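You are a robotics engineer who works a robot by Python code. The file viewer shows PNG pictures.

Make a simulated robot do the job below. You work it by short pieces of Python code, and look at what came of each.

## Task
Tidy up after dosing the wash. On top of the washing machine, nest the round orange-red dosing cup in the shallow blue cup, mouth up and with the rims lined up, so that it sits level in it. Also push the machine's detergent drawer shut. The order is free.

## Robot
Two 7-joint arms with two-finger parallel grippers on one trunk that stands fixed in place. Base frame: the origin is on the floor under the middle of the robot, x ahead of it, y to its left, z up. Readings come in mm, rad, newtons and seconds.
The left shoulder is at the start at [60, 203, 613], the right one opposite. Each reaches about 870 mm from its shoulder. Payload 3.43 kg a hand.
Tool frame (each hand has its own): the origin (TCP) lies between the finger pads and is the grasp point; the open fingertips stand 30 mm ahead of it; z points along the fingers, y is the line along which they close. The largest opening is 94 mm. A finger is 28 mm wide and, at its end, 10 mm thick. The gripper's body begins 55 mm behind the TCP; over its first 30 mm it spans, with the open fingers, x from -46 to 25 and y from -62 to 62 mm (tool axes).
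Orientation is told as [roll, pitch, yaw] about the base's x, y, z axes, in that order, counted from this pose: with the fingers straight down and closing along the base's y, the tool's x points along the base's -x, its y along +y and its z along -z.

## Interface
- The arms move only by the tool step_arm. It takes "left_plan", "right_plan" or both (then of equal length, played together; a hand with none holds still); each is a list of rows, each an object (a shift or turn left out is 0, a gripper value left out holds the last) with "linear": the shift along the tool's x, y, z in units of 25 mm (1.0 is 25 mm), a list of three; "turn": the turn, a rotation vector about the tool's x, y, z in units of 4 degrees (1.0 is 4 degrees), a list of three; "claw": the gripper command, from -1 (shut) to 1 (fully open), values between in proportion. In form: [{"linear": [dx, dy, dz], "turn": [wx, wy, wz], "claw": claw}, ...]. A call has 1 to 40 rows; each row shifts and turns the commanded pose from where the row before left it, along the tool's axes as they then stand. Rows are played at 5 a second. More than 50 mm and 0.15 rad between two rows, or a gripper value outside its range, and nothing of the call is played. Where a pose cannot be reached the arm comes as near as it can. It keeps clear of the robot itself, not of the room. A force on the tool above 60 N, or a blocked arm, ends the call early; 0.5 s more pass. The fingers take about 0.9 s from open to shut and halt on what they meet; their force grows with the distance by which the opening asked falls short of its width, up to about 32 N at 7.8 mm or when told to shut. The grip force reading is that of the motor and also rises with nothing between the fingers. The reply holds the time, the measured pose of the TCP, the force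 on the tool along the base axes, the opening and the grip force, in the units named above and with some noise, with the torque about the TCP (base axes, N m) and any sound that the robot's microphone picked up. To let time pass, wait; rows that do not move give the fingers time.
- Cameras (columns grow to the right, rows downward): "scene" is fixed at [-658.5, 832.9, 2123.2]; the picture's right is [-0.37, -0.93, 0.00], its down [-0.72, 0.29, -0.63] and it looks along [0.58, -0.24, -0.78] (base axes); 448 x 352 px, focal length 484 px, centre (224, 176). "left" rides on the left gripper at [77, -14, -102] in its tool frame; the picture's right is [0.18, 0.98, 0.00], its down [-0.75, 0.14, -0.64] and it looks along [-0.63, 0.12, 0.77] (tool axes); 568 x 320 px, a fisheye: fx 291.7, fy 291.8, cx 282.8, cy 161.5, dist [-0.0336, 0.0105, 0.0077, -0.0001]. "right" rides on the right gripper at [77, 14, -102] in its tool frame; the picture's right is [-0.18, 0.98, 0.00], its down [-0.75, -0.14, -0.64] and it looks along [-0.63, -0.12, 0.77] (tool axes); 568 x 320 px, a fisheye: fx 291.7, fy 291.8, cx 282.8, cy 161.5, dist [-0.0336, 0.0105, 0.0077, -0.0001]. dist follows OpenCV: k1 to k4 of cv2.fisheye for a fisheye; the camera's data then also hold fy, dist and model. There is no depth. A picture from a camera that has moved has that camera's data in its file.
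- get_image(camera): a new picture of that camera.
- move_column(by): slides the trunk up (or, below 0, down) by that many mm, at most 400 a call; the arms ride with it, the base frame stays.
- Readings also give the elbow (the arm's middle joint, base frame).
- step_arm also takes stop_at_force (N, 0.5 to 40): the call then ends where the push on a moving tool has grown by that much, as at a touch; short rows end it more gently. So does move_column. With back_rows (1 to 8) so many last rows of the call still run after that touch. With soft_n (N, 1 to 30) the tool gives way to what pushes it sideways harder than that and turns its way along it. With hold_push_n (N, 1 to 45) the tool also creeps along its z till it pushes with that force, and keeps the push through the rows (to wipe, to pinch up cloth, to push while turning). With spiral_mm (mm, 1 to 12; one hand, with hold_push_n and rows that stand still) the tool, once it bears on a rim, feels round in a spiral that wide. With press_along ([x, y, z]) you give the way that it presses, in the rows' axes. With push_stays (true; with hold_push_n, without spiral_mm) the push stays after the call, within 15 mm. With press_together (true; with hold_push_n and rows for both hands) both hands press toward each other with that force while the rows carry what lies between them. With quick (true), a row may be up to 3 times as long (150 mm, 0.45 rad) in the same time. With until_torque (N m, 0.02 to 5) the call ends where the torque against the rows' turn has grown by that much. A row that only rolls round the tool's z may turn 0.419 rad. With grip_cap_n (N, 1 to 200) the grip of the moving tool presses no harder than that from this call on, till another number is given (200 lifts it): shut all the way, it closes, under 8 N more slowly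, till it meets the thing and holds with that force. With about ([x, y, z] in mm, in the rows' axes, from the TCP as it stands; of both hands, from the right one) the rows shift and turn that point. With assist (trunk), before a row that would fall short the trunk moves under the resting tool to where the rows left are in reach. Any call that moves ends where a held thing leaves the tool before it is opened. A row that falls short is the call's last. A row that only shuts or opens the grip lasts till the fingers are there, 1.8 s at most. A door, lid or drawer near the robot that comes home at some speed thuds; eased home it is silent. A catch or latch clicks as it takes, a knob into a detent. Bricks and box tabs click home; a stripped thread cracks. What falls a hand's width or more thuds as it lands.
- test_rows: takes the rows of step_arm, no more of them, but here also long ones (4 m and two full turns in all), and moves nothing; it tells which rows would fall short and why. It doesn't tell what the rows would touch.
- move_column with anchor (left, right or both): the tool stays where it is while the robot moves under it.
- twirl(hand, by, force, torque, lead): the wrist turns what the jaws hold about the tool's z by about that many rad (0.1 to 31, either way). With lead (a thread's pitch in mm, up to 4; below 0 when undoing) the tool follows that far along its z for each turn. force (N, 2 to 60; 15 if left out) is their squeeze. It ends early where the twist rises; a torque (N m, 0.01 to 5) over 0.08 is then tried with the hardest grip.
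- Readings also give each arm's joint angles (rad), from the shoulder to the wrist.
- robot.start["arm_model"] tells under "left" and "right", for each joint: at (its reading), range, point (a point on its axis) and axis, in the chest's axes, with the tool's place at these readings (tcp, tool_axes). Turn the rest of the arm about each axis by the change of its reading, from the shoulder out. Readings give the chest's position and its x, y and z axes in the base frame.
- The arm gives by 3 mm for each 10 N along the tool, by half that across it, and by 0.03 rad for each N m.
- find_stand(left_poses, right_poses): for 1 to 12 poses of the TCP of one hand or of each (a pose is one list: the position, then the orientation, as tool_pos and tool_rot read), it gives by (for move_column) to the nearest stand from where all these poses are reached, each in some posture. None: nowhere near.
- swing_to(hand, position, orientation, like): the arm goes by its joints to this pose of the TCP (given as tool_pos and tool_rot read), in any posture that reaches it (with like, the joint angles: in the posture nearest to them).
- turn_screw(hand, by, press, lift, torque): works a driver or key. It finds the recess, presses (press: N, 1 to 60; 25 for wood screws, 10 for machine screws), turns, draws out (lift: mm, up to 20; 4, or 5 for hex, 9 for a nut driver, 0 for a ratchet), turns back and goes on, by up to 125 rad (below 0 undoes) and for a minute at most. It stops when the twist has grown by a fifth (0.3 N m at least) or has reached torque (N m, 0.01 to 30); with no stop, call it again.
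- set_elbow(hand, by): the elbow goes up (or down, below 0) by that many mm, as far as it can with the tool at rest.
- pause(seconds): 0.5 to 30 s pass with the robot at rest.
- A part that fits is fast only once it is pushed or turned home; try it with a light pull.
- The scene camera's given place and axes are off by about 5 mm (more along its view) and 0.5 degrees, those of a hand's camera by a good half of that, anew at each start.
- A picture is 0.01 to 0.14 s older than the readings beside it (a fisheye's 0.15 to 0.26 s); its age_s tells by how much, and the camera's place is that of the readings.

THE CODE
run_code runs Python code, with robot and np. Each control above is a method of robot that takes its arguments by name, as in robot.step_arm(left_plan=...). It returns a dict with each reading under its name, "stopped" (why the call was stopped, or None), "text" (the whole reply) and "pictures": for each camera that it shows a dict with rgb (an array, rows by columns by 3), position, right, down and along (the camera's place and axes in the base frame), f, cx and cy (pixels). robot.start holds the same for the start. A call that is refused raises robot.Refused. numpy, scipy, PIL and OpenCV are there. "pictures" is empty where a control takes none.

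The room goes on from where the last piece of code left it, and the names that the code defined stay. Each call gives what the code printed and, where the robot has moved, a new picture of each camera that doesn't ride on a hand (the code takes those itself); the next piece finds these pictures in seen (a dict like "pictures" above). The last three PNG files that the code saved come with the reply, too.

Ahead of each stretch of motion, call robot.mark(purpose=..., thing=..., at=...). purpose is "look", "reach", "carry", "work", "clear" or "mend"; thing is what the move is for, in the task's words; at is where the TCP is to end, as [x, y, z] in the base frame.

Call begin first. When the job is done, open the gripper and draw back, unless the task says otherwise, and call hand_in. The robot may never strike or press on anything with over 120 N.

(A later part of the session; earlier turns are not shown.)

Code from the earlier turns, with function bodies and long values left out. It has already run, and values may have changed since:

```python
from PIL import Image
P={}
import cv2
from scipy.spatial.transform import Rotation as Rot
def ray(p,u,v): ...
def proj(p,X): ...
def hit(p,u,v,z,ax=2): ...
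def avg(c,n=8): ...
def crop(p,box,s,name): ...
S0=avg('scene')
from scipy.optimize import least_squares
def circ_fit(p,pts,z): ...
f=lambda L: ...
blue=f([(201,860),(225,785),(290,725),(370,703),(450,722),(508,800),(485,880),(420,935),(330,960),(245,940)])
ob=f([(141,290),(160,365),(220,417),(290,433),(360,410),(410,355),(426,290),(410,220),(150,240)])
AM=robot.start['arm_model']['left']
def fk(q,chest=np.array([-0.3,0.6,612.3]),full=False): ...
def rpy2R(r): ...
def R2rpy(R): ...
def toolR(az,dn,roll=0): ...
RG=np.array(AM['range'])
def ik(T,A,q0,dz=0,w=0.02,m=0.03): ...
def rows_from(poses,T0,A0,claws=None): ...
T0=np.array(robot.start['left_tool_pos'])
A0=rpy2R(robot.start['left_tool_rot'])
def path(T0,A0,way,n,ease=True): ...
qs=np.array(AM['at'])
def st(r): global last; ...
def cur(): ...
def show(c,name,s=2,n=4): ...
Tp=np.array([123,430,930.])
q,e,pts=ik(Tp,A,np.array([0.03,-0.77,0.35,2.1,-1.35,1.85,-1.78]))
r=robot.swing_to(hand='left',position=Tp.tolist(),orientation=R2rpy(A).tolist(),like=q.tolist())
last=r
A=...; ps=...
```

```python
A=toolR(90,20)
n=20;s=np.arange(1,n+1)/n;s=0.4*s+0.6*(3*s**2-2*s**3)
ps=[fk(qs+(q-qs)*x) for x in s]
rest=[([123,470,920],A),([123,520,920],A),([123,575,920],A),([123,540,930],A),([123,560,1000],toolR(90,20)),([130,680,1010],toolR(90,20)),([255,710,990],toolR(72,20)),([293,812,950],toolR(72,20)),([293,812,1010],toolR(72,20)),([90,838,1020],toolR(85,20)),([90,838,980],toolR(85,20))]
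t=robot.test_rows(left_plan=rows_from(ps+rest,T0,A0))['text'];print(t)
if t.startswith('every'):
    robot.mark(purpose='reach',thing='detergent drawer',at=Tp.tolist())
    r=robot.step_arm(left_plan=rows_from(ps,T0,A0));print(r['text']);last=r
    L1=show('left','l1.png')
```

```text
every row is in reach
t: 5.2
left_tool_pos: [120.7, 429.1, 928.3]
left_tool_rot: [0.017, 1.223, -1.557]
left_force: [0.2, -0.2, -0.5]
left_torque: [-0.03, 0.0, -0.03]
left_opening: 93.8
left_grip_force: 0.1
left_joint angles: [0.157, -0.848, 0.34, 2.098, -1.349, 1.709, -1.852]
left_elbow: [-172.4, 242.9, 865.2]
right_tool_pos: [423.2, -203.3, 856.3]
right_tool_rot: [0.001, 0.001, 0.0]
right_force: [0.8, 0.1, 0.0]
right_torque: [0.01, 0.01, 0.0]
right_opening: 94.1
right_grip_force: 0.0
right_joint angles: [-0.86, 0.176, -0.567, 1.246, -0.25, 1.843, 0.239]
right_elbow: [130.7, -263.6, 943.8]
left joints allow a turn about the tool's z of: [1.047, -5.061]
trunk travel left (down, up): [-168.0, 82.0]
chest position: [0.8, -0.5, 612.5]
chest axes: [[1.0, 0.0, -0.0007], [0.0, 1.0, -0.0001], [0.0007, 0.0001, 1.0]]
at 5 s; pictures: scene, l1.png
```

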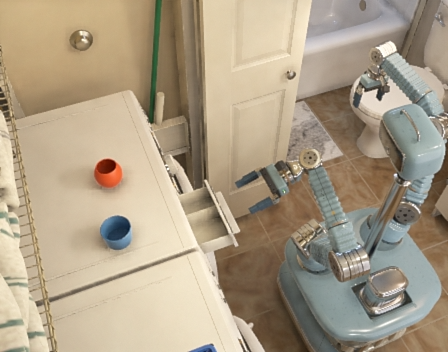

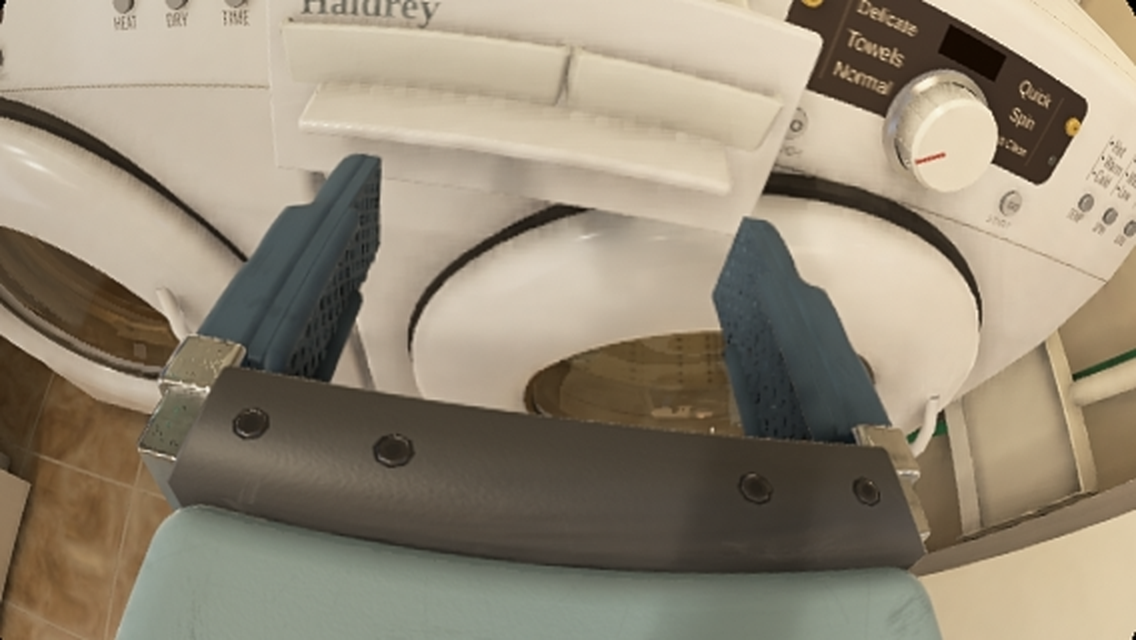

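```python
def tri(*obs):
    M=np.zeros((3,3));b=np.zeros(3);R=[ray(*o) for o in obs]
    for o,d in R: Pm=np.eye(3)-np.outer(d,d);M+=Pm;b+=Pm@o
    X=np.linalg.solve(M,b);return X.round(1),[round(float(np.linalg.norm(np.cross(X-o,d))),1) for o,d in R]
g=lambda u,v:(S0,150+u/9,150+v/9)
print('plate top far',tri(g(505,268),(L1,822/2,36/2)))
print('handle far',tri(g(637,372),(L1,730/2,185/2)))
print('handle near',tri(g(812,728),(L1,300/2,122/2)))
print('plate bottom near',tri(g(797,862),(L1,277/2,166/2)))
for y in [525,535]:
    print([hit(L1,u/2,v/2,y,1).round() for u,v in [(320,85),(725,148),(283,22),(782,100),(745,232),(277,166),(822,36)]])
S1=avg('scene');crop(S1,(170,130,330,270),7,'a.png')
T,A=cur();print(T)
print((proj(S1,[T+A@[0,52,30],T+A@[0,-52,30]])-[170,130])*7)
print(proj(L1,[T+A@[x,y,30] for y in(47,-47) for x in (7,-7)])*2)
crop(L1,(120,0,430,140),4,'b.png')
```

```text
plate top far (array([209.6, 539.6, 959.2]), [8.7, 8.7])
handle far (array([184.7, 499.5, 912.9]), [8.3, 8.3])
handle near (array([ 35.9, 497.7, 911. ]), [3.3, 3.3])
plate bottom near (array([ 12.7, 512.3, 872. ]), [2.7, 2.7])
[array([ 29., 525., 903.]), array([182., 525., 902.]), array([ 18., 525., 931.]), array([193., 525., 931.]), array([210., 525., 858.]), array([  1., 525., 855.]), array([194., 525., 961.])]
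[array([ 24., 535., 894.]), array([186., 535., 894.]), array([ 12., 535., 924.]), array([198., 535., 925.]), array([216., 535., 847.]), array([ -5., 535., 844.]), array([200., 535., 956.])]
[120.7 429.1 928.3]
[[460.82189837 430.23995248]
 [554.72659359 610.86619623]]
[[736.26896885 240.31997677]
 [719.75129404 281.11659666]
 [385.33305309 184.02931798]
 [384.42289816 229.89341695]]
at 5 s; pictures: a.png, b.png
```

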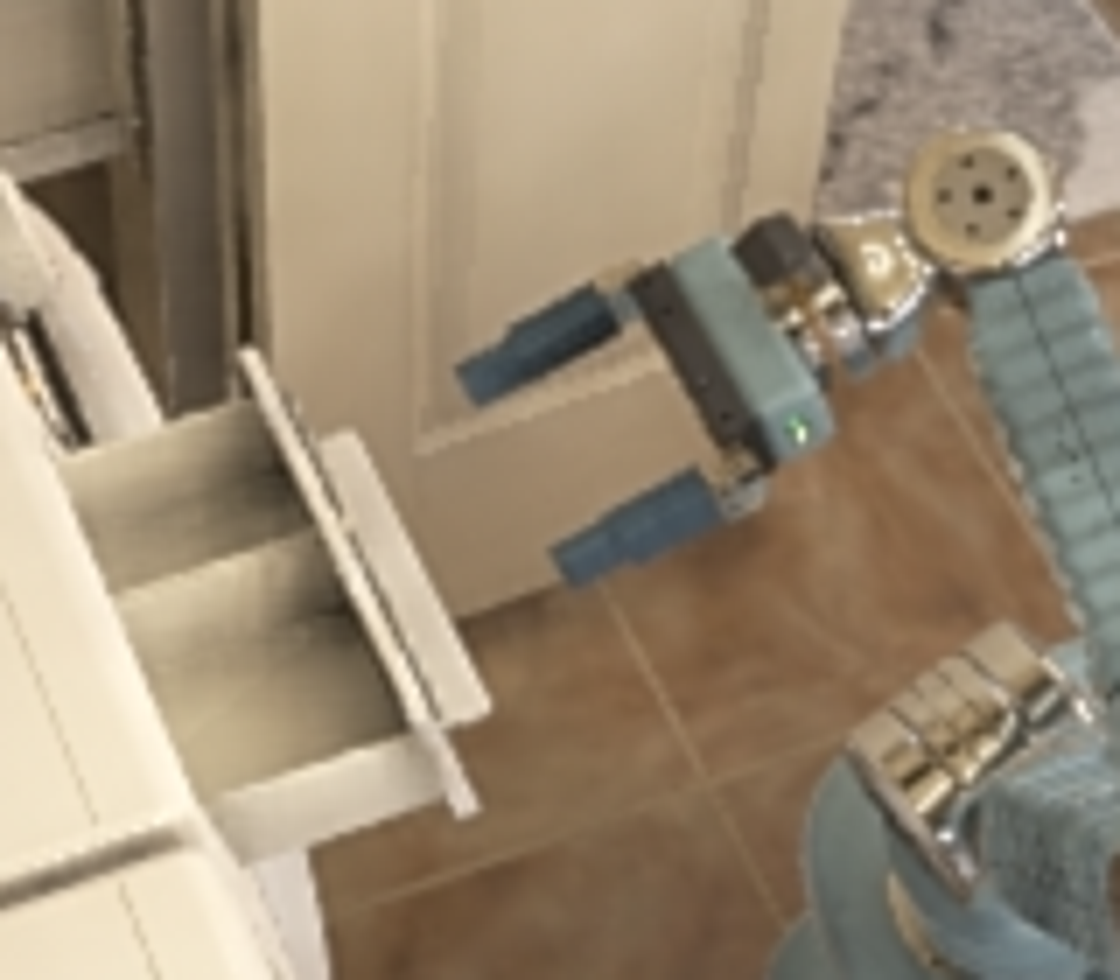

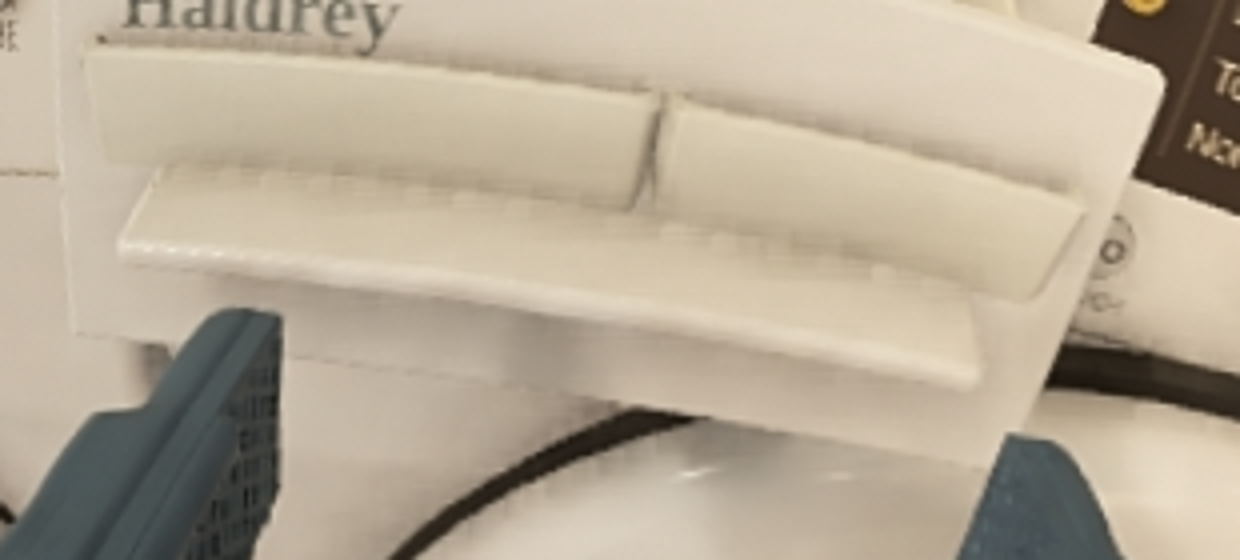

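```python
pts3=[T+A@[0,52,30],T+A@[0,-52,30],[425,255.2,826.3],[424.6,-149.7,828],[424.6,-253.7,828]]
uv=np.array([[170+467/7,130+388/7],[170+563/7,130+570/7],[781/3,407/3],[1067/3,320/3],[1137/3,300/3]])
def adj(p,x):
    p=dict(p);R=Rot.from_rotvec(np.radians(x[:3])).as_matrix()
    for k in['right','down','along']:p[k]=R@p[k]
    p['position']=p['position']+x[3:6];return p
r=least_squares(lambda x:np.r_[((proj(adj(S0,x),pts3)-uv)/0.6).ravel(),x[:3]/0.5,x[3:]/5],np.zeros(6));print(r.x,r.fun.round(1));xs=r.x
Sc=adj(S0,xs)
g=lambda u,v:(Sc,150+u/9,150+v/9)
print('plate top far',tri(g(505,268),(L1,822/2,36/2)))
print('handle far',tri(g(637,372),(L1,730/2,185/2)))
print('handle near',tri(g(812,728),(L1,300/2,122/2)))
print('plate bottom near',tri(g(797,862),(L1,277/2,166/2)))
for z in [960,980,1000]:print([hit(Sc,u,v,z).round() for u,v in [(131,90),(199,248)]])
print(hit(*g(445,848),935),hit(*g(265,410),935),hit(*g(730,745),955))
```

```text
[-0.03787111  0.41057839  0.30669102 -6.41112301  4.89992848 -1.12734007] [ 0.1  1.4 -0.7  0.9  0.3 -1.6  0.4 -0.2 -0.2 -0.3 -0.1  0.8  0.6 -1.3
  1.  -0.2]
plate top far (array([206.4, 546.1, 951.8]), [0.8, 0.8])
handle far (array([182.9, 506.6, 901.8]), [1.2, 1.2])
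handle near (array([ 27.9, 506. , 900.5]), [0.1, 0.1])
plate bottom near (array([  4.4, 520.3, 860.6]), [0.1, 0.1])
[array([683., 656., 960.]), array([-15., 649., 960.])]
[array([660., 659., 980.]), array([-26., 652., 980.])]
[array([ 636.,  662., 1000.]), array([ -37.,  656., 1000.])]
[ 10.07594112 639.63422223 935.        ] [192.49430762 638.28603303 935.        ] [7.74126123e-01 5.47230430e+02 9.55000000e+02]
at 5 s; pictures: none, as the robot has not moved
```

```python
def go(way,n,claws=None,ease=True,test=True,**kw):
    global last
    T,A=cur();rows=rows_from(path(T,A,way,n,ease),T,A,claws)
    if test:
        t=robot.test_rows(left_plan=rows)['text']
        if not t.startswith('every'): print(t);raise Exception('not in reach')
    r=robot.step_arm(left_plan=rows,**kw);last=r
    print('\n'.join(l for l in r['text'].split('\n') if not l.startswith(('right','chest axes'))));return r
A=toolR(90,20)
robot.mark(purpose='reach',thing='detergent drawer',at=[105,466,910])
go([([105,466,910],A)],4)
robot.mark(purpose='work',thing='detergent drawer',at=[105,590,910])
go([([105,606,910],A)],28,ease=False,stop_at_force=18)
L2=show('left','l2.png')
S2=adj(avg('scene'),xs);crop(S2,(140,130,300,270),7,'a.png')
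```

```text
t: 6.3
left_tool_pos: [106.8, 465.1, 911.1]
left_tool_rot: [-0.012, 1.224, -1.584]
left_force: [-1.1, 0.0, 0.0]
left_torque: [-0.01, 0.01, 0.01]
left_opening: 93.8
left_grip_force: 0.1
left_joint angles: [0.124, -0.902, 0.208, 2.155, -1.422, 1.625, -1.88]
left_elbow: [-184.8, 250.0, 851.9]
left joints allow a turn about the tool's z of: [1.047, -5.061]
trunk travel left (down, up): [-168.0, 82.0]
chest position: [0.8, -0.4, 612.5]
t: 11.9
left_tool_pos: [103.4, 577.2, 912.0]
left_tool_rot: [0.01, 1.218, -1.558]
left_force: [0.8, -4.8, 1.6]
left_torque: [-0.04, -0.04, -0.07]
left_opening: 93.8
left_grip_force: 0.0
left_joint angles: [0.066, -0.84, -0.122, 2.012, -1.595, 1.4, -1.965]
left_elbow: [-170.4, 280.7, 858.4]
left joints allow a turn about the tool's z of: [1.047, -4.887]
trunk travel left (down, up): [-168.0, 82.0]
chest position: [0.8, -0.5, 612.4]
heard: click
stopped in row 26 (left hand): the force on the tool changed by as much as was asked; the commanded pose now lies on the row's line, as far along as the tool got
at 12 s; pictures: scene, l2.png, a.png
```

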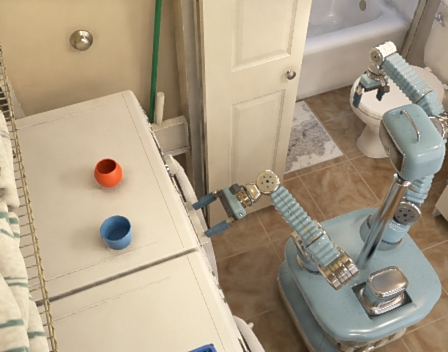

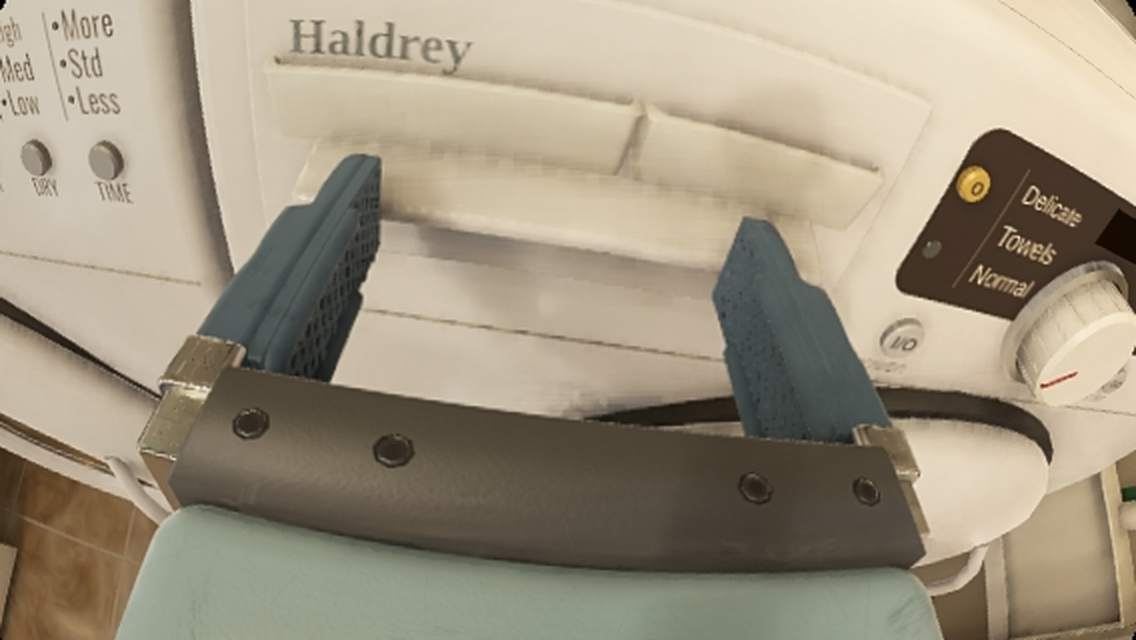

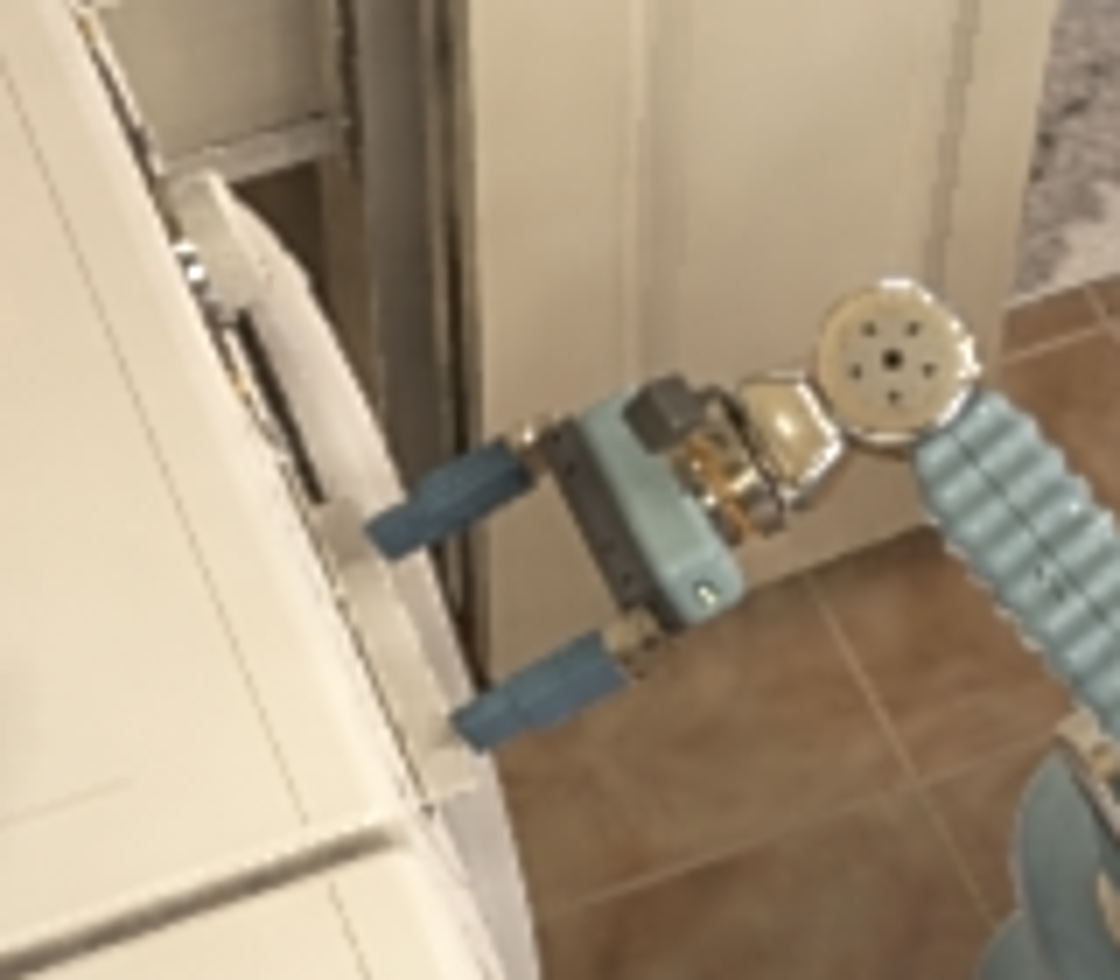

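```python
robot.mark(purpose='clear',thing='detergent drawer',at=[105,550,930])
go([([105,550,930],toolR(90,20))],3)
L3=show('left','l3.png')
robot.mark(purpose='reach',thing='orange-red dosing cup',at=[185,685,1070])
r=robot.move_column(by=78);last=r;print(r['left_tool_pos'],r['trunk travel left (down, up)'])
go([([135,600,1055],toolR(88,18)),([185,685,1070],toolR(83,16))],8)
L4=show('left','l4.png')
```

```text
t: 13.1
left_tool_pos: [105.3, 552.5, 930.2]
left_tool_rot: [-0.021, 1.221, -1.588]
left_force: [-0.1, 0.3, 0.8]
left_torque: [0.01, 0.01, 0.03]
left_opening: 93.8
left_grip_force: 0.0
left_joint angles: [0.094, -0.834, -0.026, 1.991, -1.546, 1.463, -1.991]
left_elbow: [-166.5, 269.6, 861.9]
left joints allow a turn about the tool's z of: [0.873, -4.887]
trunk travel left (down, up): [-168.0, 82.0]
chest position: [0.8, -0.3, 612.3]
[103.4, 550.9, 1006.8] [-246.0, 4.0]
t: 17.4
left_tool_pos: [185.1, 684.1, 1071.5]
left_tool_rot: [0.016, 1.293, -1.677]
left_force: [-0.1, -0.2, 0.8]
left_torque: [-0.01, 0.0, 0.0]
left_opening: 93.8
left_grip_force: 0.0
left_joint angles: [-0.065, -0.506, -0.36, 1.501, -1.576, 1.126, -2.175]
left_elbow: [-74.9, 333.1, 978.1]
left joints allow a turn about the tool's z of: [0.698, -5.061]
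trunk travel left (down, up): [-246.0, 4.0]
chest position: [1.4, 0.9, 689.1]
at 17 s; pictures: scene, l3.png, l4.png
```

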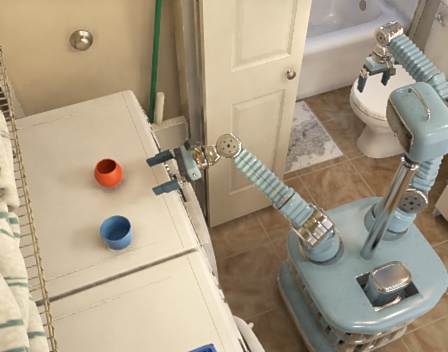

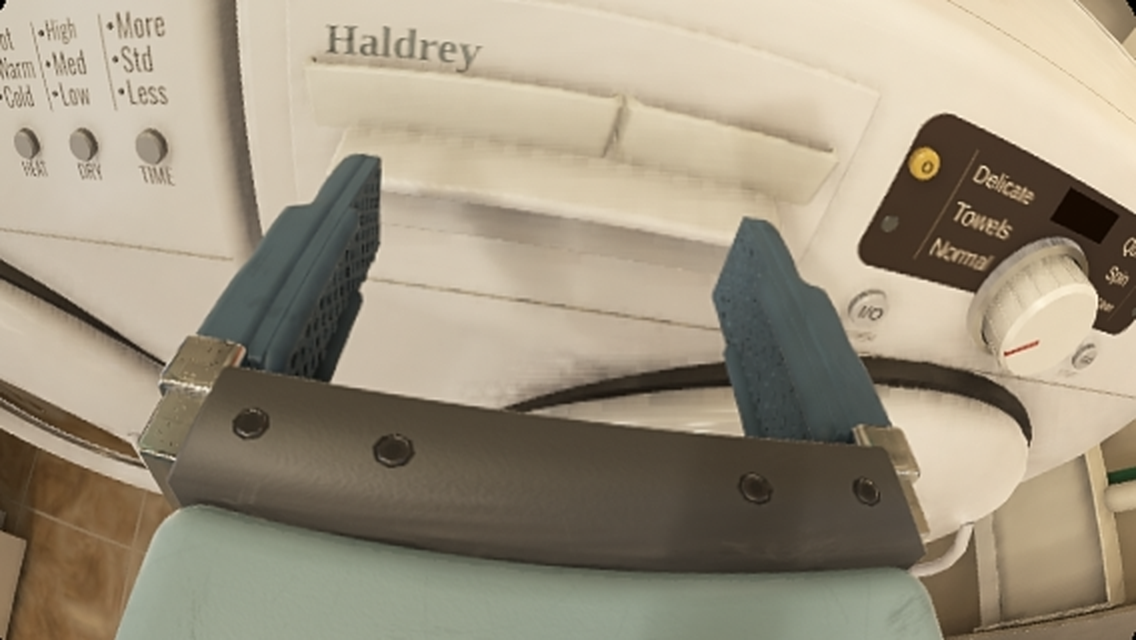

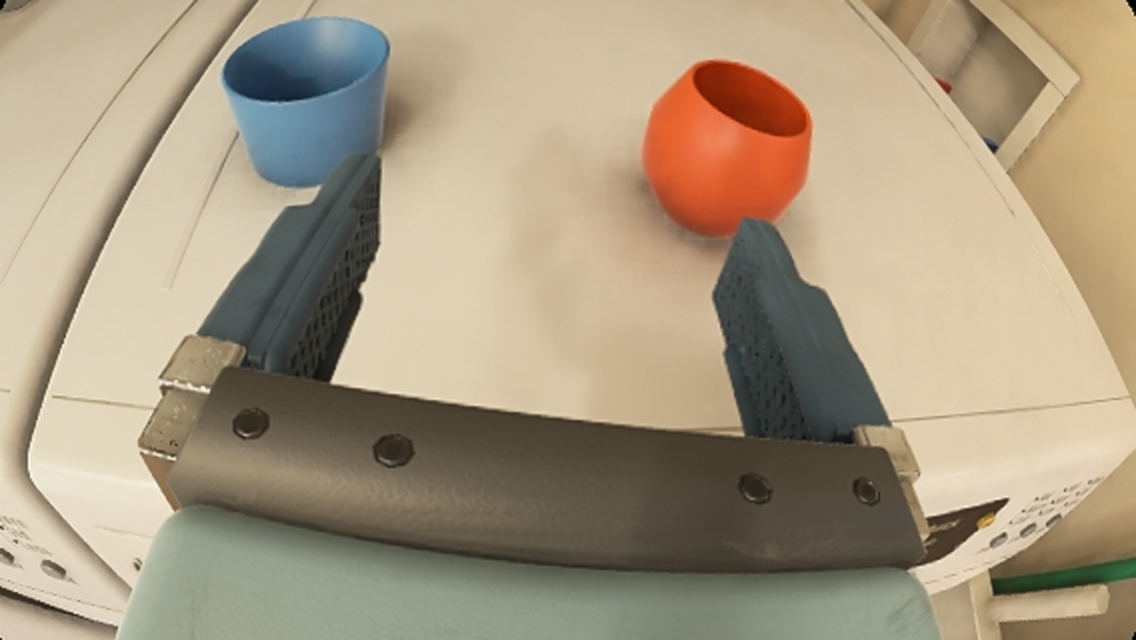

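```python
L4=avg('left',10);T4,A4=cur()
crop(L4,(100,0,210,105),9,'a.png');crop(L4,(310,20,420,130),9,'b.png')
S4=adj(avg('scene'),xs);crop(S4,(130,130,230,210),10,'c.png')
print((proj(S4,[T4+A4@[0,52,30],T4+A4@[0,-52,30]])-[130,130])*10)
```

```text
[[184.16519688 334.45586976]
 [245.36092477 617.95161301]]
at 17 s; pictures: a.png, b.png, c.png
```

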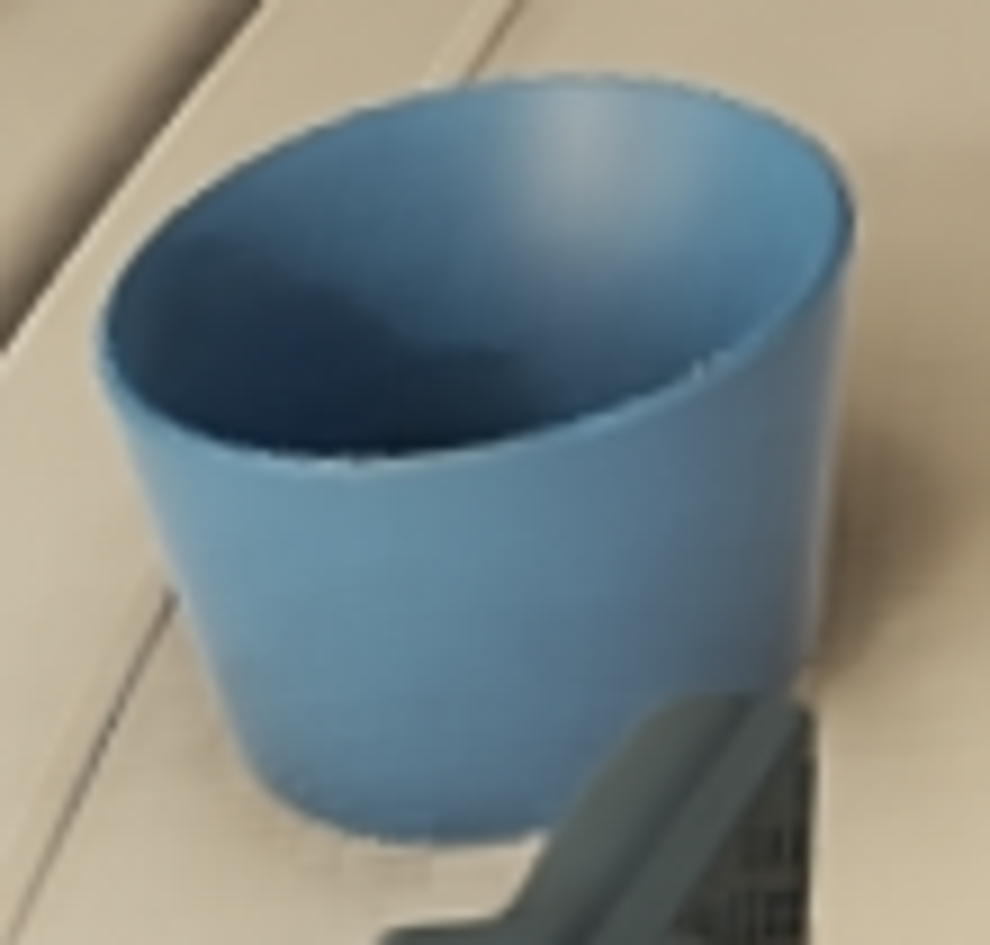

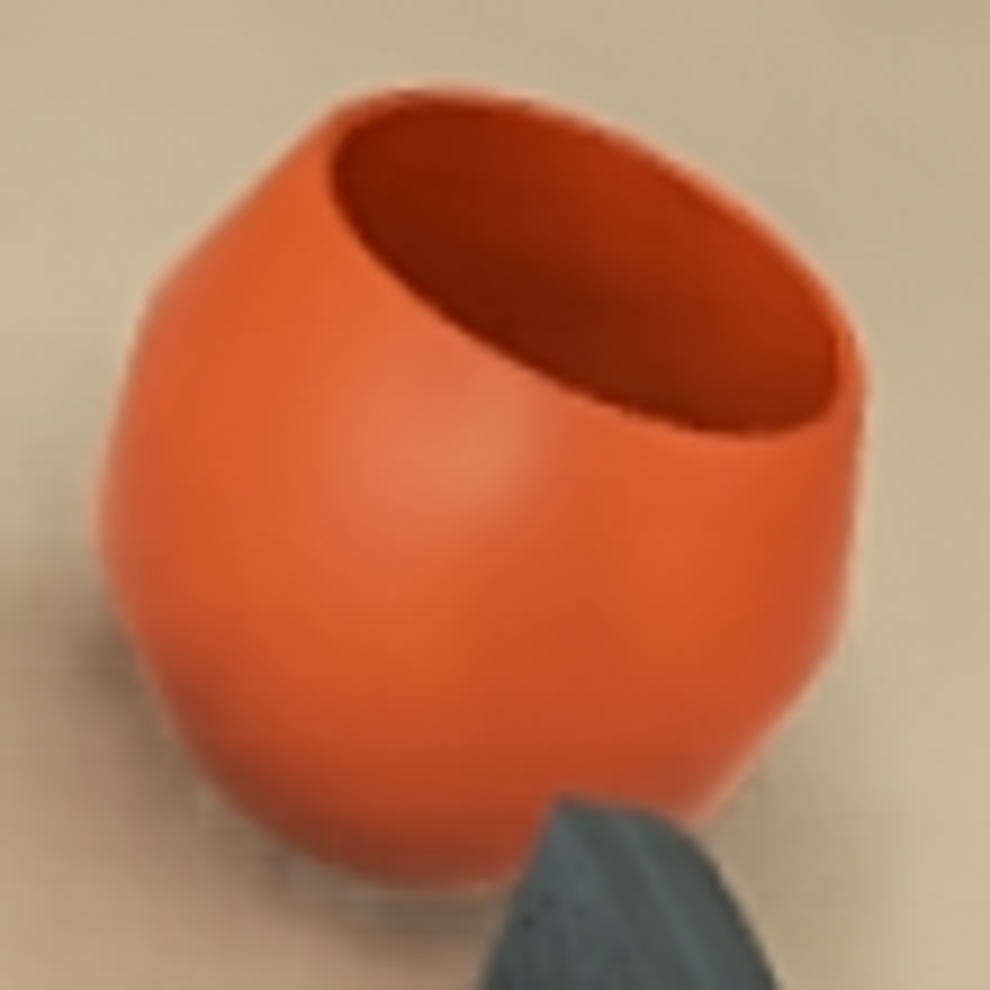

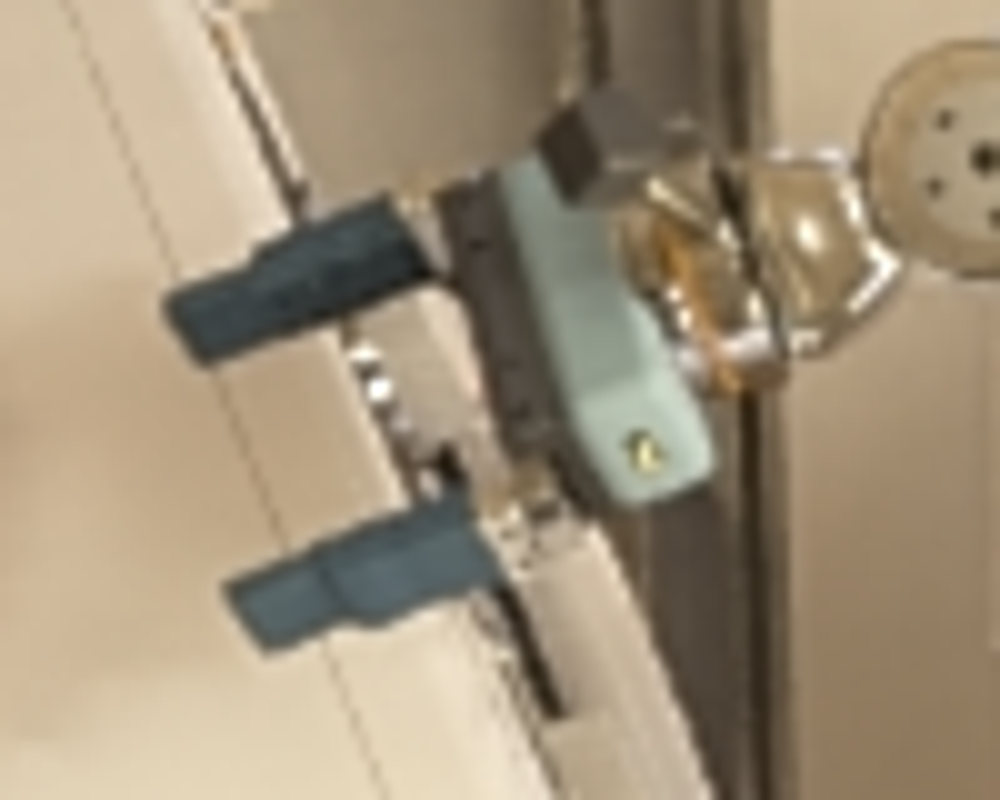

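```python
from scipy.spatial import ConvexHull
th=np.linspace(0,2*np.pi,120,endpoint=False)
def ring(c,r,z): return np.stack([c[0]+r*np.cos(th),c[1]+r*np.sin(th),np.full_like(th,z)],1)
def sd(p,X,pts):
    h=ConvexHull(proj(p,X));return (np.array(pts)@h.equations[:,:2].T+h.equations[:,2]).max(1)
fa=lambda L:[(100+u/9,v/9) for u,v in L];fb=lambda L:[(310+u/9,20+v/9) for u,v in L]
b_rim=fa([(98,345),(130,265),(230,175),(380,103),(580,73),(720,92),(820,150),(855,215),(760,352),(620,425),(480,463),(350,473),(220,452),(130,402)])
b_sil=fa([(135,480),(180,600),(235,750),(290,810),(370,838),(470,845),(540,832),(835,450),(818,620)])
b_sil_s=f([(250,975),(285,1020),(330,1043),(380,1050),(440,1035),(495,995),(522,930),(520,860)])
o_in=fb([(331,170),(360,115),(440,99),(560,120),(690,185),(790,270),(837,360),(810,418),(740,435),(620,407),(480,340),(375,255)])
o_sil=fb([(335,105),(420,82),(560,103),(700,170),(810,265),(868,380),(853,520),(838,640),(775,735),(710,810),(480,888),(390,885),(290,850),(210,785),(150,680),(100,540),(110,440),(145,310),(240,200)])
o_in_s=f([(167,225),(195,172),(270,141),(335,160),(360,200),(327,258),(250,287),(190,268)])
def orng(q,c=None,z0=None):
    c=q[6:8] if c is None else c; z0=q[0] if z0 is None else z0
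    return np.vstack([ring(c,q[8],z0),ring(c,q[9],z0+q[10]),ring(c,q[11],z0+q[12]),ring(c,q[13],z0+q[14])])
def res(q):
    L=adj(L4,q[16:22]);S=adj(Sc,q[22:28])
    rim=ring(q[1:3],q[3],q[0]+q[4]);B=np.vstack([rim,ring(q[1:3],q[5],q[0])])
    O=orng(q);I=ring(q[6:8],q[15],q[0]+q[14])
    return np.r_[np.r_[sd(L,rim,b_rim),sd(L,B,b_sil),sd(S,rim,blue),sd(S,B,b_sil_s),sd(L,I,o_in),sd(L,O,o_sil),sd(S,I,o_in_s),sd(S,O,ob)]/0.4,q[16:19]/0.3,q[19:22]/2.5,q[22:25]/0.08,q[25:28]/1.5]
q0=np.r_[978,92,850,40,55,34,292,826,25,41,28,39,50,30,72,28,np.zeros(12)]
r=least_squares(res,q0,diff_step=None);Q=r.x;print(Q.round(1));print(r.fun.round(1))
print(np.sqrt(np.diag(np.linalg.pinv(r.jac.T@r.jac))).round(1))
```

```text
[ 9.833e+02  8.140e+01  8.462e+02  4.020e+01  5.190e+01  3.630e+01
  2.839e+02  8.205e+02  2.630e+01  3.950e+01  2.180e+01  4.080e+01
  4.210e+01  3.110e+01  6.890e+01  2.780e+01 -1.000e-01 -1.000e-01
  2.000e-01  0.000e+00 -1.000e-01  1.000e-01  0.000e+00 -0.000e+00
 -0.000e+00 -0.000e+00  1.000e-01 -0.000e+00]
[ 0.5 -1.1 -1.1  0.5  0.8  0.6 -0.6  0.7  0.1  0.7  0.8  0.2 -1.4 -1.5
  1.7  0.4 -0.5  0.6  0.2  0.2 -1.  -0.1 -1.2  0.1 -0.8 -0.2  0.2 -0.
  0.3 -0.7 -1.3 -0.5  1.   0.8 -0.1 -0.3  0.2  0.3  0.7  0.2  1.3  1.1
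  1.1  0.3  0.4 -0.6 -1.  -1.1 -0.3  0.7 -0.3  0.   0.6 -0.5  0.4  1.4
  1.1 -0.1 -0.5  0.2  0.9  1.2  0.  -0.4 -0.2  0.7 -0.1  0.  -0.2 -1.
 -0.7 -0.5 -0.5 -0.5 -0.1 -0.6 -0.2 -1.1 -0.6 -0.9 -0.6  0.9  0.8  0.3
 -0.2 -0.2 -0.3 -0.2 -0.4 -0.5 -0.2  0.7  0.  -0.1  0.   0.1 -0.2 -0.1
 -0.   0.  -0. ]
[2.7 2.1 1.8 0.2 0.5 0.3 2.6 1.9 0.9 0.5 1.4 0.4 2.1 0.3 0.7 0.2 0.2 0.2
 0.2 2.1 1.8 2.2 0.1 0.1 0.1 1.4 1.4 1.4]
at 17 s; pictures: none, as the robot has not moved
```

```python
Ag=toolR(76,20);G=np.array([283.9,820.5,1024]);pre=G-Ag[:,2]*78
T,A=cur()
print(robot.test_rows(left_plan=rows_from([(pre,Ag),(G,Ag),(G+[0,0,60],Ag),([81,846,1095],toolR(86,20)),([81,846,1050],toolR(86,20)),([75,760,1085],toolR(86,20))],T,A))['text'])
robot.mark(purpose='reach',thing='orange-red dosing cup',at=G.tolist())
go([((T+pre)/2+[10,-6,0],toolR(79,18)),(pre,Ag)],7)
L5=show('left','l5.png',n=8);T5,A5=cur()
def overlay(p,rings,name,box,s):
    im=np.array(crop(p,box,s,name))
    for X in rings:
        for u,v in (proj(p,X)-box[:2])*s: cv2.circle(im,(int(u),int(v)),1,(0,255,0),-1)
    Image.fromarray(im).save(name)
overlay(adj(L5,Q[16:22]),[orng(Q)],'a.png',(210,0,370,140),7)
```

```text
every row is in reach
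t: 19.2
left_tool_pos: [267.6, 751.3, 1050.4]
left_tool_rot: [-0.004, 1.221, -1.821]
left_force: [-0.4, 0.2, 0.4]
left_torque: [0.03, -0.03, 0.02]
left_opening: 93.8
left_grip_force: 0.1
left_joint angles: [-0.279, -0.243, -0.792, 1.206, -1.26, 0.885, -2.37]
left_elbow: [14.8, 355.8, 997.2]
left joints allow a turn about the tool's z of: [0.524, -5.411]
trunk travel left (down, up): [-246.0, 4.0]
chest position: [0.7, 1.2, 690.3]
at 19 s; pictures: scene, l5.png, a.png
```

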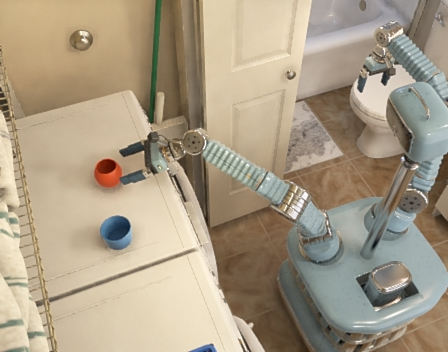

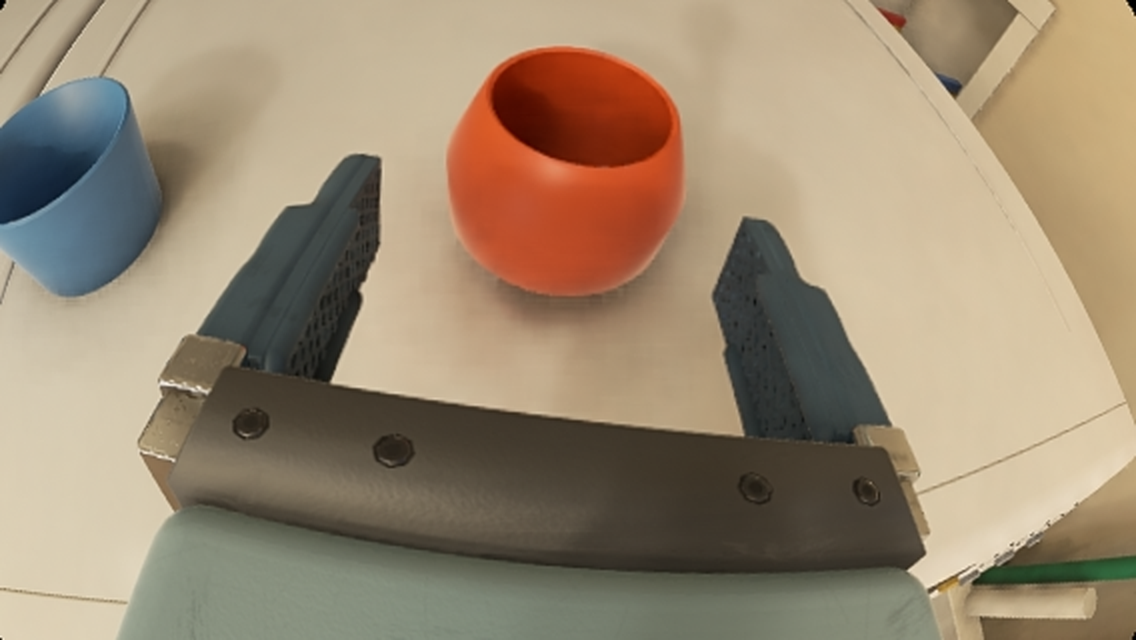

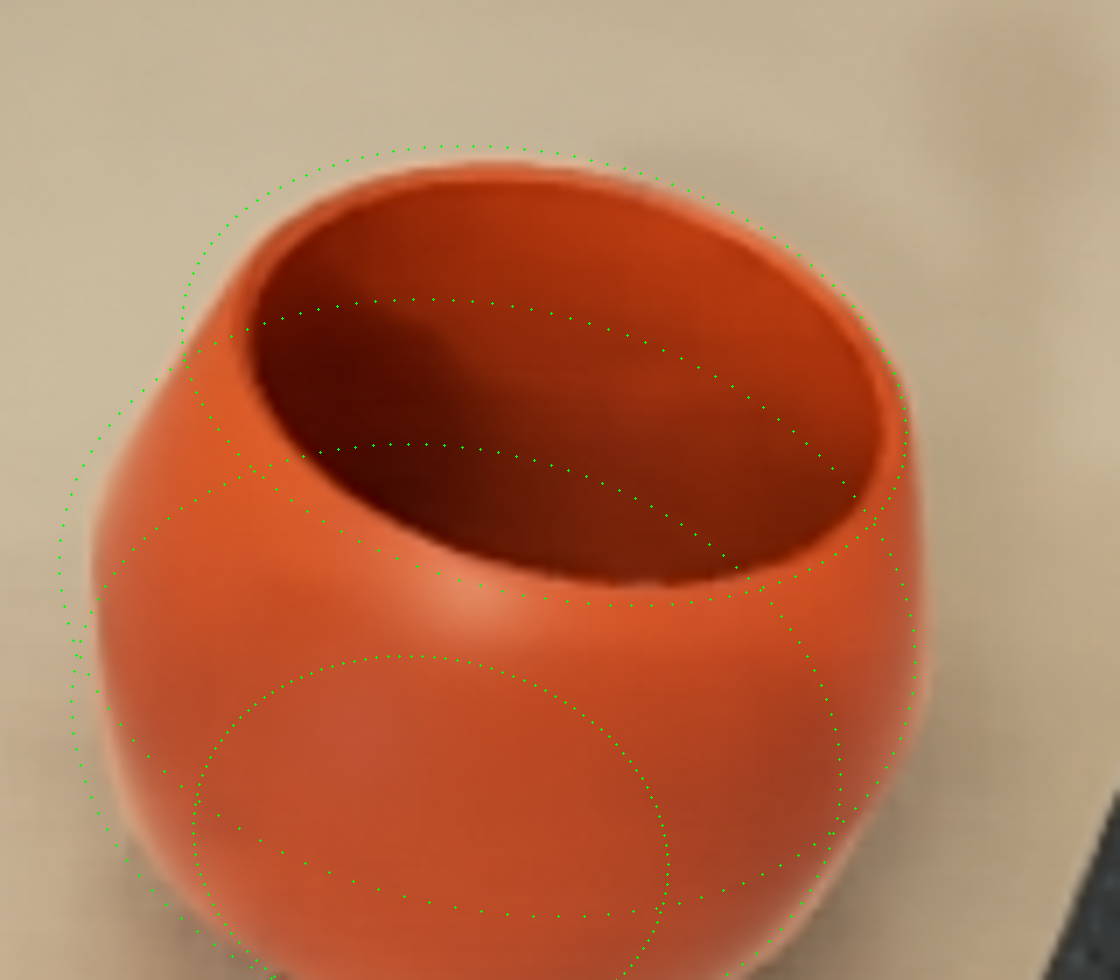

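```python
fc=lambda L:[(210+u/7,v/7) for u,v in L]
o_in5=fc([(251,335),(290,250),(380,200),(500,181),(650,203),(780,270),(860,355),(883,430),(850,510),(760,567),(640,585),(500,562),(370,505),(280,420)])
o_sil5=fc([(270,232),(380,175),(500,160),(660,185),(800,260),(900,380),(920,520),(928,680),(870,830),(800,930),(200,925),(120,800),(95,620),(95,520),(170,380)])+[(282,148)]
b_rim5=[(50,38.3),(64.5,50),(30,43.5)]
b_sil5=[(81,100),(35,148.2),(60,137),(73,72.5)]
def hadj(p,x):
    # mount error, in camera axes
    C=np.stack([p['right'],p['down'],p['along']],1);return adj(p,np.r_[C@x[:3],C@x[3:]])
tips=np.array([(381,157),(742,217),(712,295)])/2
def res2(q):
    La=adj(hadj(L4,q[16:22]),q[28:34]);Lb=hadj(L5,q[16:22]);S=adj(Sc,q[22:28])
    rim=ring(q[1:3],q[3],q[0]+q[4]);B=np.vstack([rim,ring(q[1:3],q[5],q[0])])
    O=orng(q);I=ring(q[6:8],q[15],q[0]+q[14])
    ft=(proj(Lb,[T5+A5@v for v in [(14,-47,30),(14,47,30),(-14,47,30)]])-tips)/[0.7,2]
    return np.r_[np.r_[sd(La,rim,b_rim),sd(La,B,b_sil),sd(S,rim,blue),sd(S,B,b_sil_s),sd(La,I,o_in),sd(La,O,o_sil),sd(S,I,o_in_s),sd(S,O,ob),sd(Lb,I,o_in5),sd(Lb,O,o_sil5),0.5*sd(Lb,B,b_sil5+b_rim5)]/0.4,ft.ravel(),q[16:19]/0.3,q[19:22]/2.5,q[22:25]/0.08,q[25:28]/1.5,q[28:31]/0.1,q[31:34]/0.7]
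r=least_squares(res2,np.r_[Q[:16],np.zeros(18)]);Q2=r.x
np.set_printoptions(suppress=True);print(Q2.round(1));print(r.fun.round(1))
print(np.sqrt(np.diag(np.linalg.pinv(r.jac.T@r.jac))).round(1))
print(A5.T@(np.r_[Q2[6:8],Q2[0]+41]-T5), A5.T@(L5['position']-T5),A4.T@(L4['position']-T4))
```

```text
[977.8  84.5 848.3  40.6  52.4  36.7 289.  822.1  27.2  39.7  20.2  41.2
  41.3  31.1  68.9  27.8  -0.3  -0.4  -0.3   2.8   1.3   1.4   0.1  -0.
  -0.   -0.5   0.9   0.3  -0.1   0.   -0.2   1.5   0.7  -1.6]
[ 0.6 -0.8 -1.   0.4  0.5  0.1 -0.8  0.9  0.4  0.8  0.7 -0.1 -1.8 -1.7
  1.8  0.7  0.1  1.   0.4  0.4 -0.8 -0.3 -1.7 -0.3 -1.1 -0.4  0.1 -0.
  0.4 -0.7 -1.4 -0.6  0.7  0.4 -0.4 -0.7 -0.1  0.1  0.5  0.2  1.3  1.5
  1.5  0.5  0.4 -0.7 -1.  -0.7  0.2  0.8 -0.4 -0.2  0.5  0.2  0.7  1.5
  1.  -0.   0.2  0.6  1.   1.1 -0.3 -0.5  0.   1.   0.2 -0.3 -1.  -0.8
 -0.8  0.1 -0.4 -0.6 -0.3 -0.8 -0.1 -0.8 -0.2 -0.5 -0.6  1.1  0.6  0.4
 -0.3 -0.6 -0.5 -0.6 -0.3  0.5  0.1 -0.8 -0.4  0.3 -0.4 -0.2  0.1 -0.9
 -0.1  0.6 -0.1 -0.1 -0.2 -0.9  0.   0.7  1.4 -0.4 -1.2 -0.5 -0.   1.3
  0.3  2.1 -0.7 -1.1  0.1 -0.4 -1.1  0.5 -1.6 -0.7  1.3  0.9  0.7 -0.5
  0.5 -0.8  0.8 -0.6 -1.4  0.6 -0.8 -1.2 -0.9  1.1  0.5  0.6  0.7 -0.1
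 -0.1 -0.3  0.6  0.2 -0.6  0.  -1.8  2.2  1.  -2.3]
[1.  0.5 0.9 0.2 0.5 0.3 0.4 0.9 0.7 0.3 1.  0.3 1.1 0.2 0.6 0.2 0.2 0.1
 0.2 0.5 0.7 0.7 0.1 0.1 0.1 1.3 1.2 1.4 0.1 0.1 0.1 0.5 0.4 0.4]
[-4.33133542  3.51120754 80.22110129] [  78.00726618  -14.01830088 -100.6625733 ] [ 79.42593347 -14.44832444 -99.86244046]
at 19 s; pictures: none, as the robot has not moved
```

```python
r=robot.get_image(camera='left');print([k for k in r], r['text'])
for i in range(4):
    p=robot.get_image(camera='left')['pictures']['left'];print(p['position'],p['along'])
def Cm(p): return np.stack([p['right'],p['down'],p['along']],1)
for p,T,A in [(P['left'],T0,A0),(L4,T4,A4),(L5,T5,A5)]:
    print((A.T@Cm(p)).T.round(4).tolist(),(A.T@(p['position']-T)).round(1))
```

```text
['stopped', 'text', 'taken', 'pictures'] taken
[ 237.6  688.9 1158.2] [ 0.2359  0.4624 -0.8547]
[ 237.6  688.9 1158.2] [ 0.2359  0.4624 -0.8547]
[ 237.6  688.9 1158.2] [ 0.2359  0.4624 -0.8547]
[ 237.6  688.9 1158.2] [ 0.2359  0.4624 -0.8547]
[[0.1848, 0.9828, 0.0002], [-0.7522, 0.1416, -0.6435], [-0.6324, 0.1188, 0.7654]] [  77.9  -12.8 -102.3]
[[0.1835, 0.983, -0.0019], [-0.754, 0.1395, -0.6418], [-0.6306, 0.1192, 0.7669]] [ 79.4 -14.4 -99.9]
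[[0.1838, 0.983, 0.0009], [-0.755, 0.1417, -0.6402], [-0.6294, 0.1171, 0.7682]] [  78.   -14.  -100.7]
at 19 s; pictures: none, as the robot has not moved
```

```python
Mc=Rot.from_matrix([A.T@Cm(p) for p,A in [(P['left'],A0),(L4,A4),(L5,A5)]]).mean().as_matrix()
def toolof(p):
    A=Rot.from_matrix(Cm(p)@Mc.T).as_matrix();return p['position']-A@[77.3,-14,-101.7],A
T5r,A5r=T5,A5
T5,A5=toolof(L5);print(T5,T5r,pre)
r=least_squares(lambda q:np.r_[res2(q)[:-6],q[28:31]/0.15,q[31:34]/1.3],np.r_[Q[:16],np.zeros(18)]);Q2=r.x
print(Q2.round(1));print(r.fun[-24:].round(1))
print(np.sqrt(np.diag(np.linalg.pinv(r.jac.T@r.jac))).round(1))
print(A5.T@(np.r_[Q2[6:8],Q2[0]+41]-T5))
```

```text
[ 267.76775169  752.74118536 1050.82966048] [ 267.6  751.3 1050.4] [ 266.16808683  749.38118075 1050.67757118]
[978.5  85.1 849.4  40.5  52.2  36.6 288.9 823.3  26.8  39.6  20.4  41.1
  41.4  31.   69.   27.8  -0.2  -0.4  -0.4   2.7   0.    1.8   0.1  -0.
   0.    0.    1.3   0.2  -0.1   0.   -0.2   2.1   1.1  -2.2]
[ 0.7 -0.8  0.8 -0.5 -1.5  0.6 -0.5 -1.2 -1.2  1.1  0.   0.7  1.  -0.3
  0.1  0.   0.9  0.1 -0.4  0.1 -1.3  1.6  0.8 -1.7]
[1.1 0.6 1.  0.2 0.5 0.3 0.4 0.9 0.8 0.3 1.  0.3 1.1 0.2 0.6 0.2 0.2 0.2
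 0.2 0.5 0.7 0.7 0.1 0.1 0.1 1.4 1.2 1.4 0.1 0.1 0.1 0.7 0.5 0.6]
[-4.35786208  3.46787321 79.8618906 ]
at 19 s; pictures: none, as the robot has not moved
```

```python
T,A=cur();G=T+A@[-3.3,3.2,79.5];print(G)
robot.mark(purpose='reach',thing='orange-red dosing cup',at=G.tolist())
go([(T+A@[-2,2.8,35],Ag),(G,Ag)],8)
L6=show('left','l6.png')
```

```text
[ 288.60731715  821.86189376 1020.05050619]
t: 21.3
left_tool_pos: [287.7, 821.8, 1020.6]
left_tool_rot: [-0.005, 1.225, -1.822]
left_force: [0.2, 0.5, 0.2]
left_torque: [-0.01, 0.0, -0.01]
left_opening: 93.8
left_grip_force: 0.0
left_joint angles: [0.023, 0.162, -1.213, 0.986, -0.199, 0.559, -2.904]
left_elbow: [128.9, 354.0, 995.6]
left joints allow a turn about the tool's z of: [0.175, -6.283]
trunk travel left (down, up): [-246.0, 4.0]
chest position: [0.9, 1.2, 690.3]
at 21 s; pictures: scene, l6.png
```

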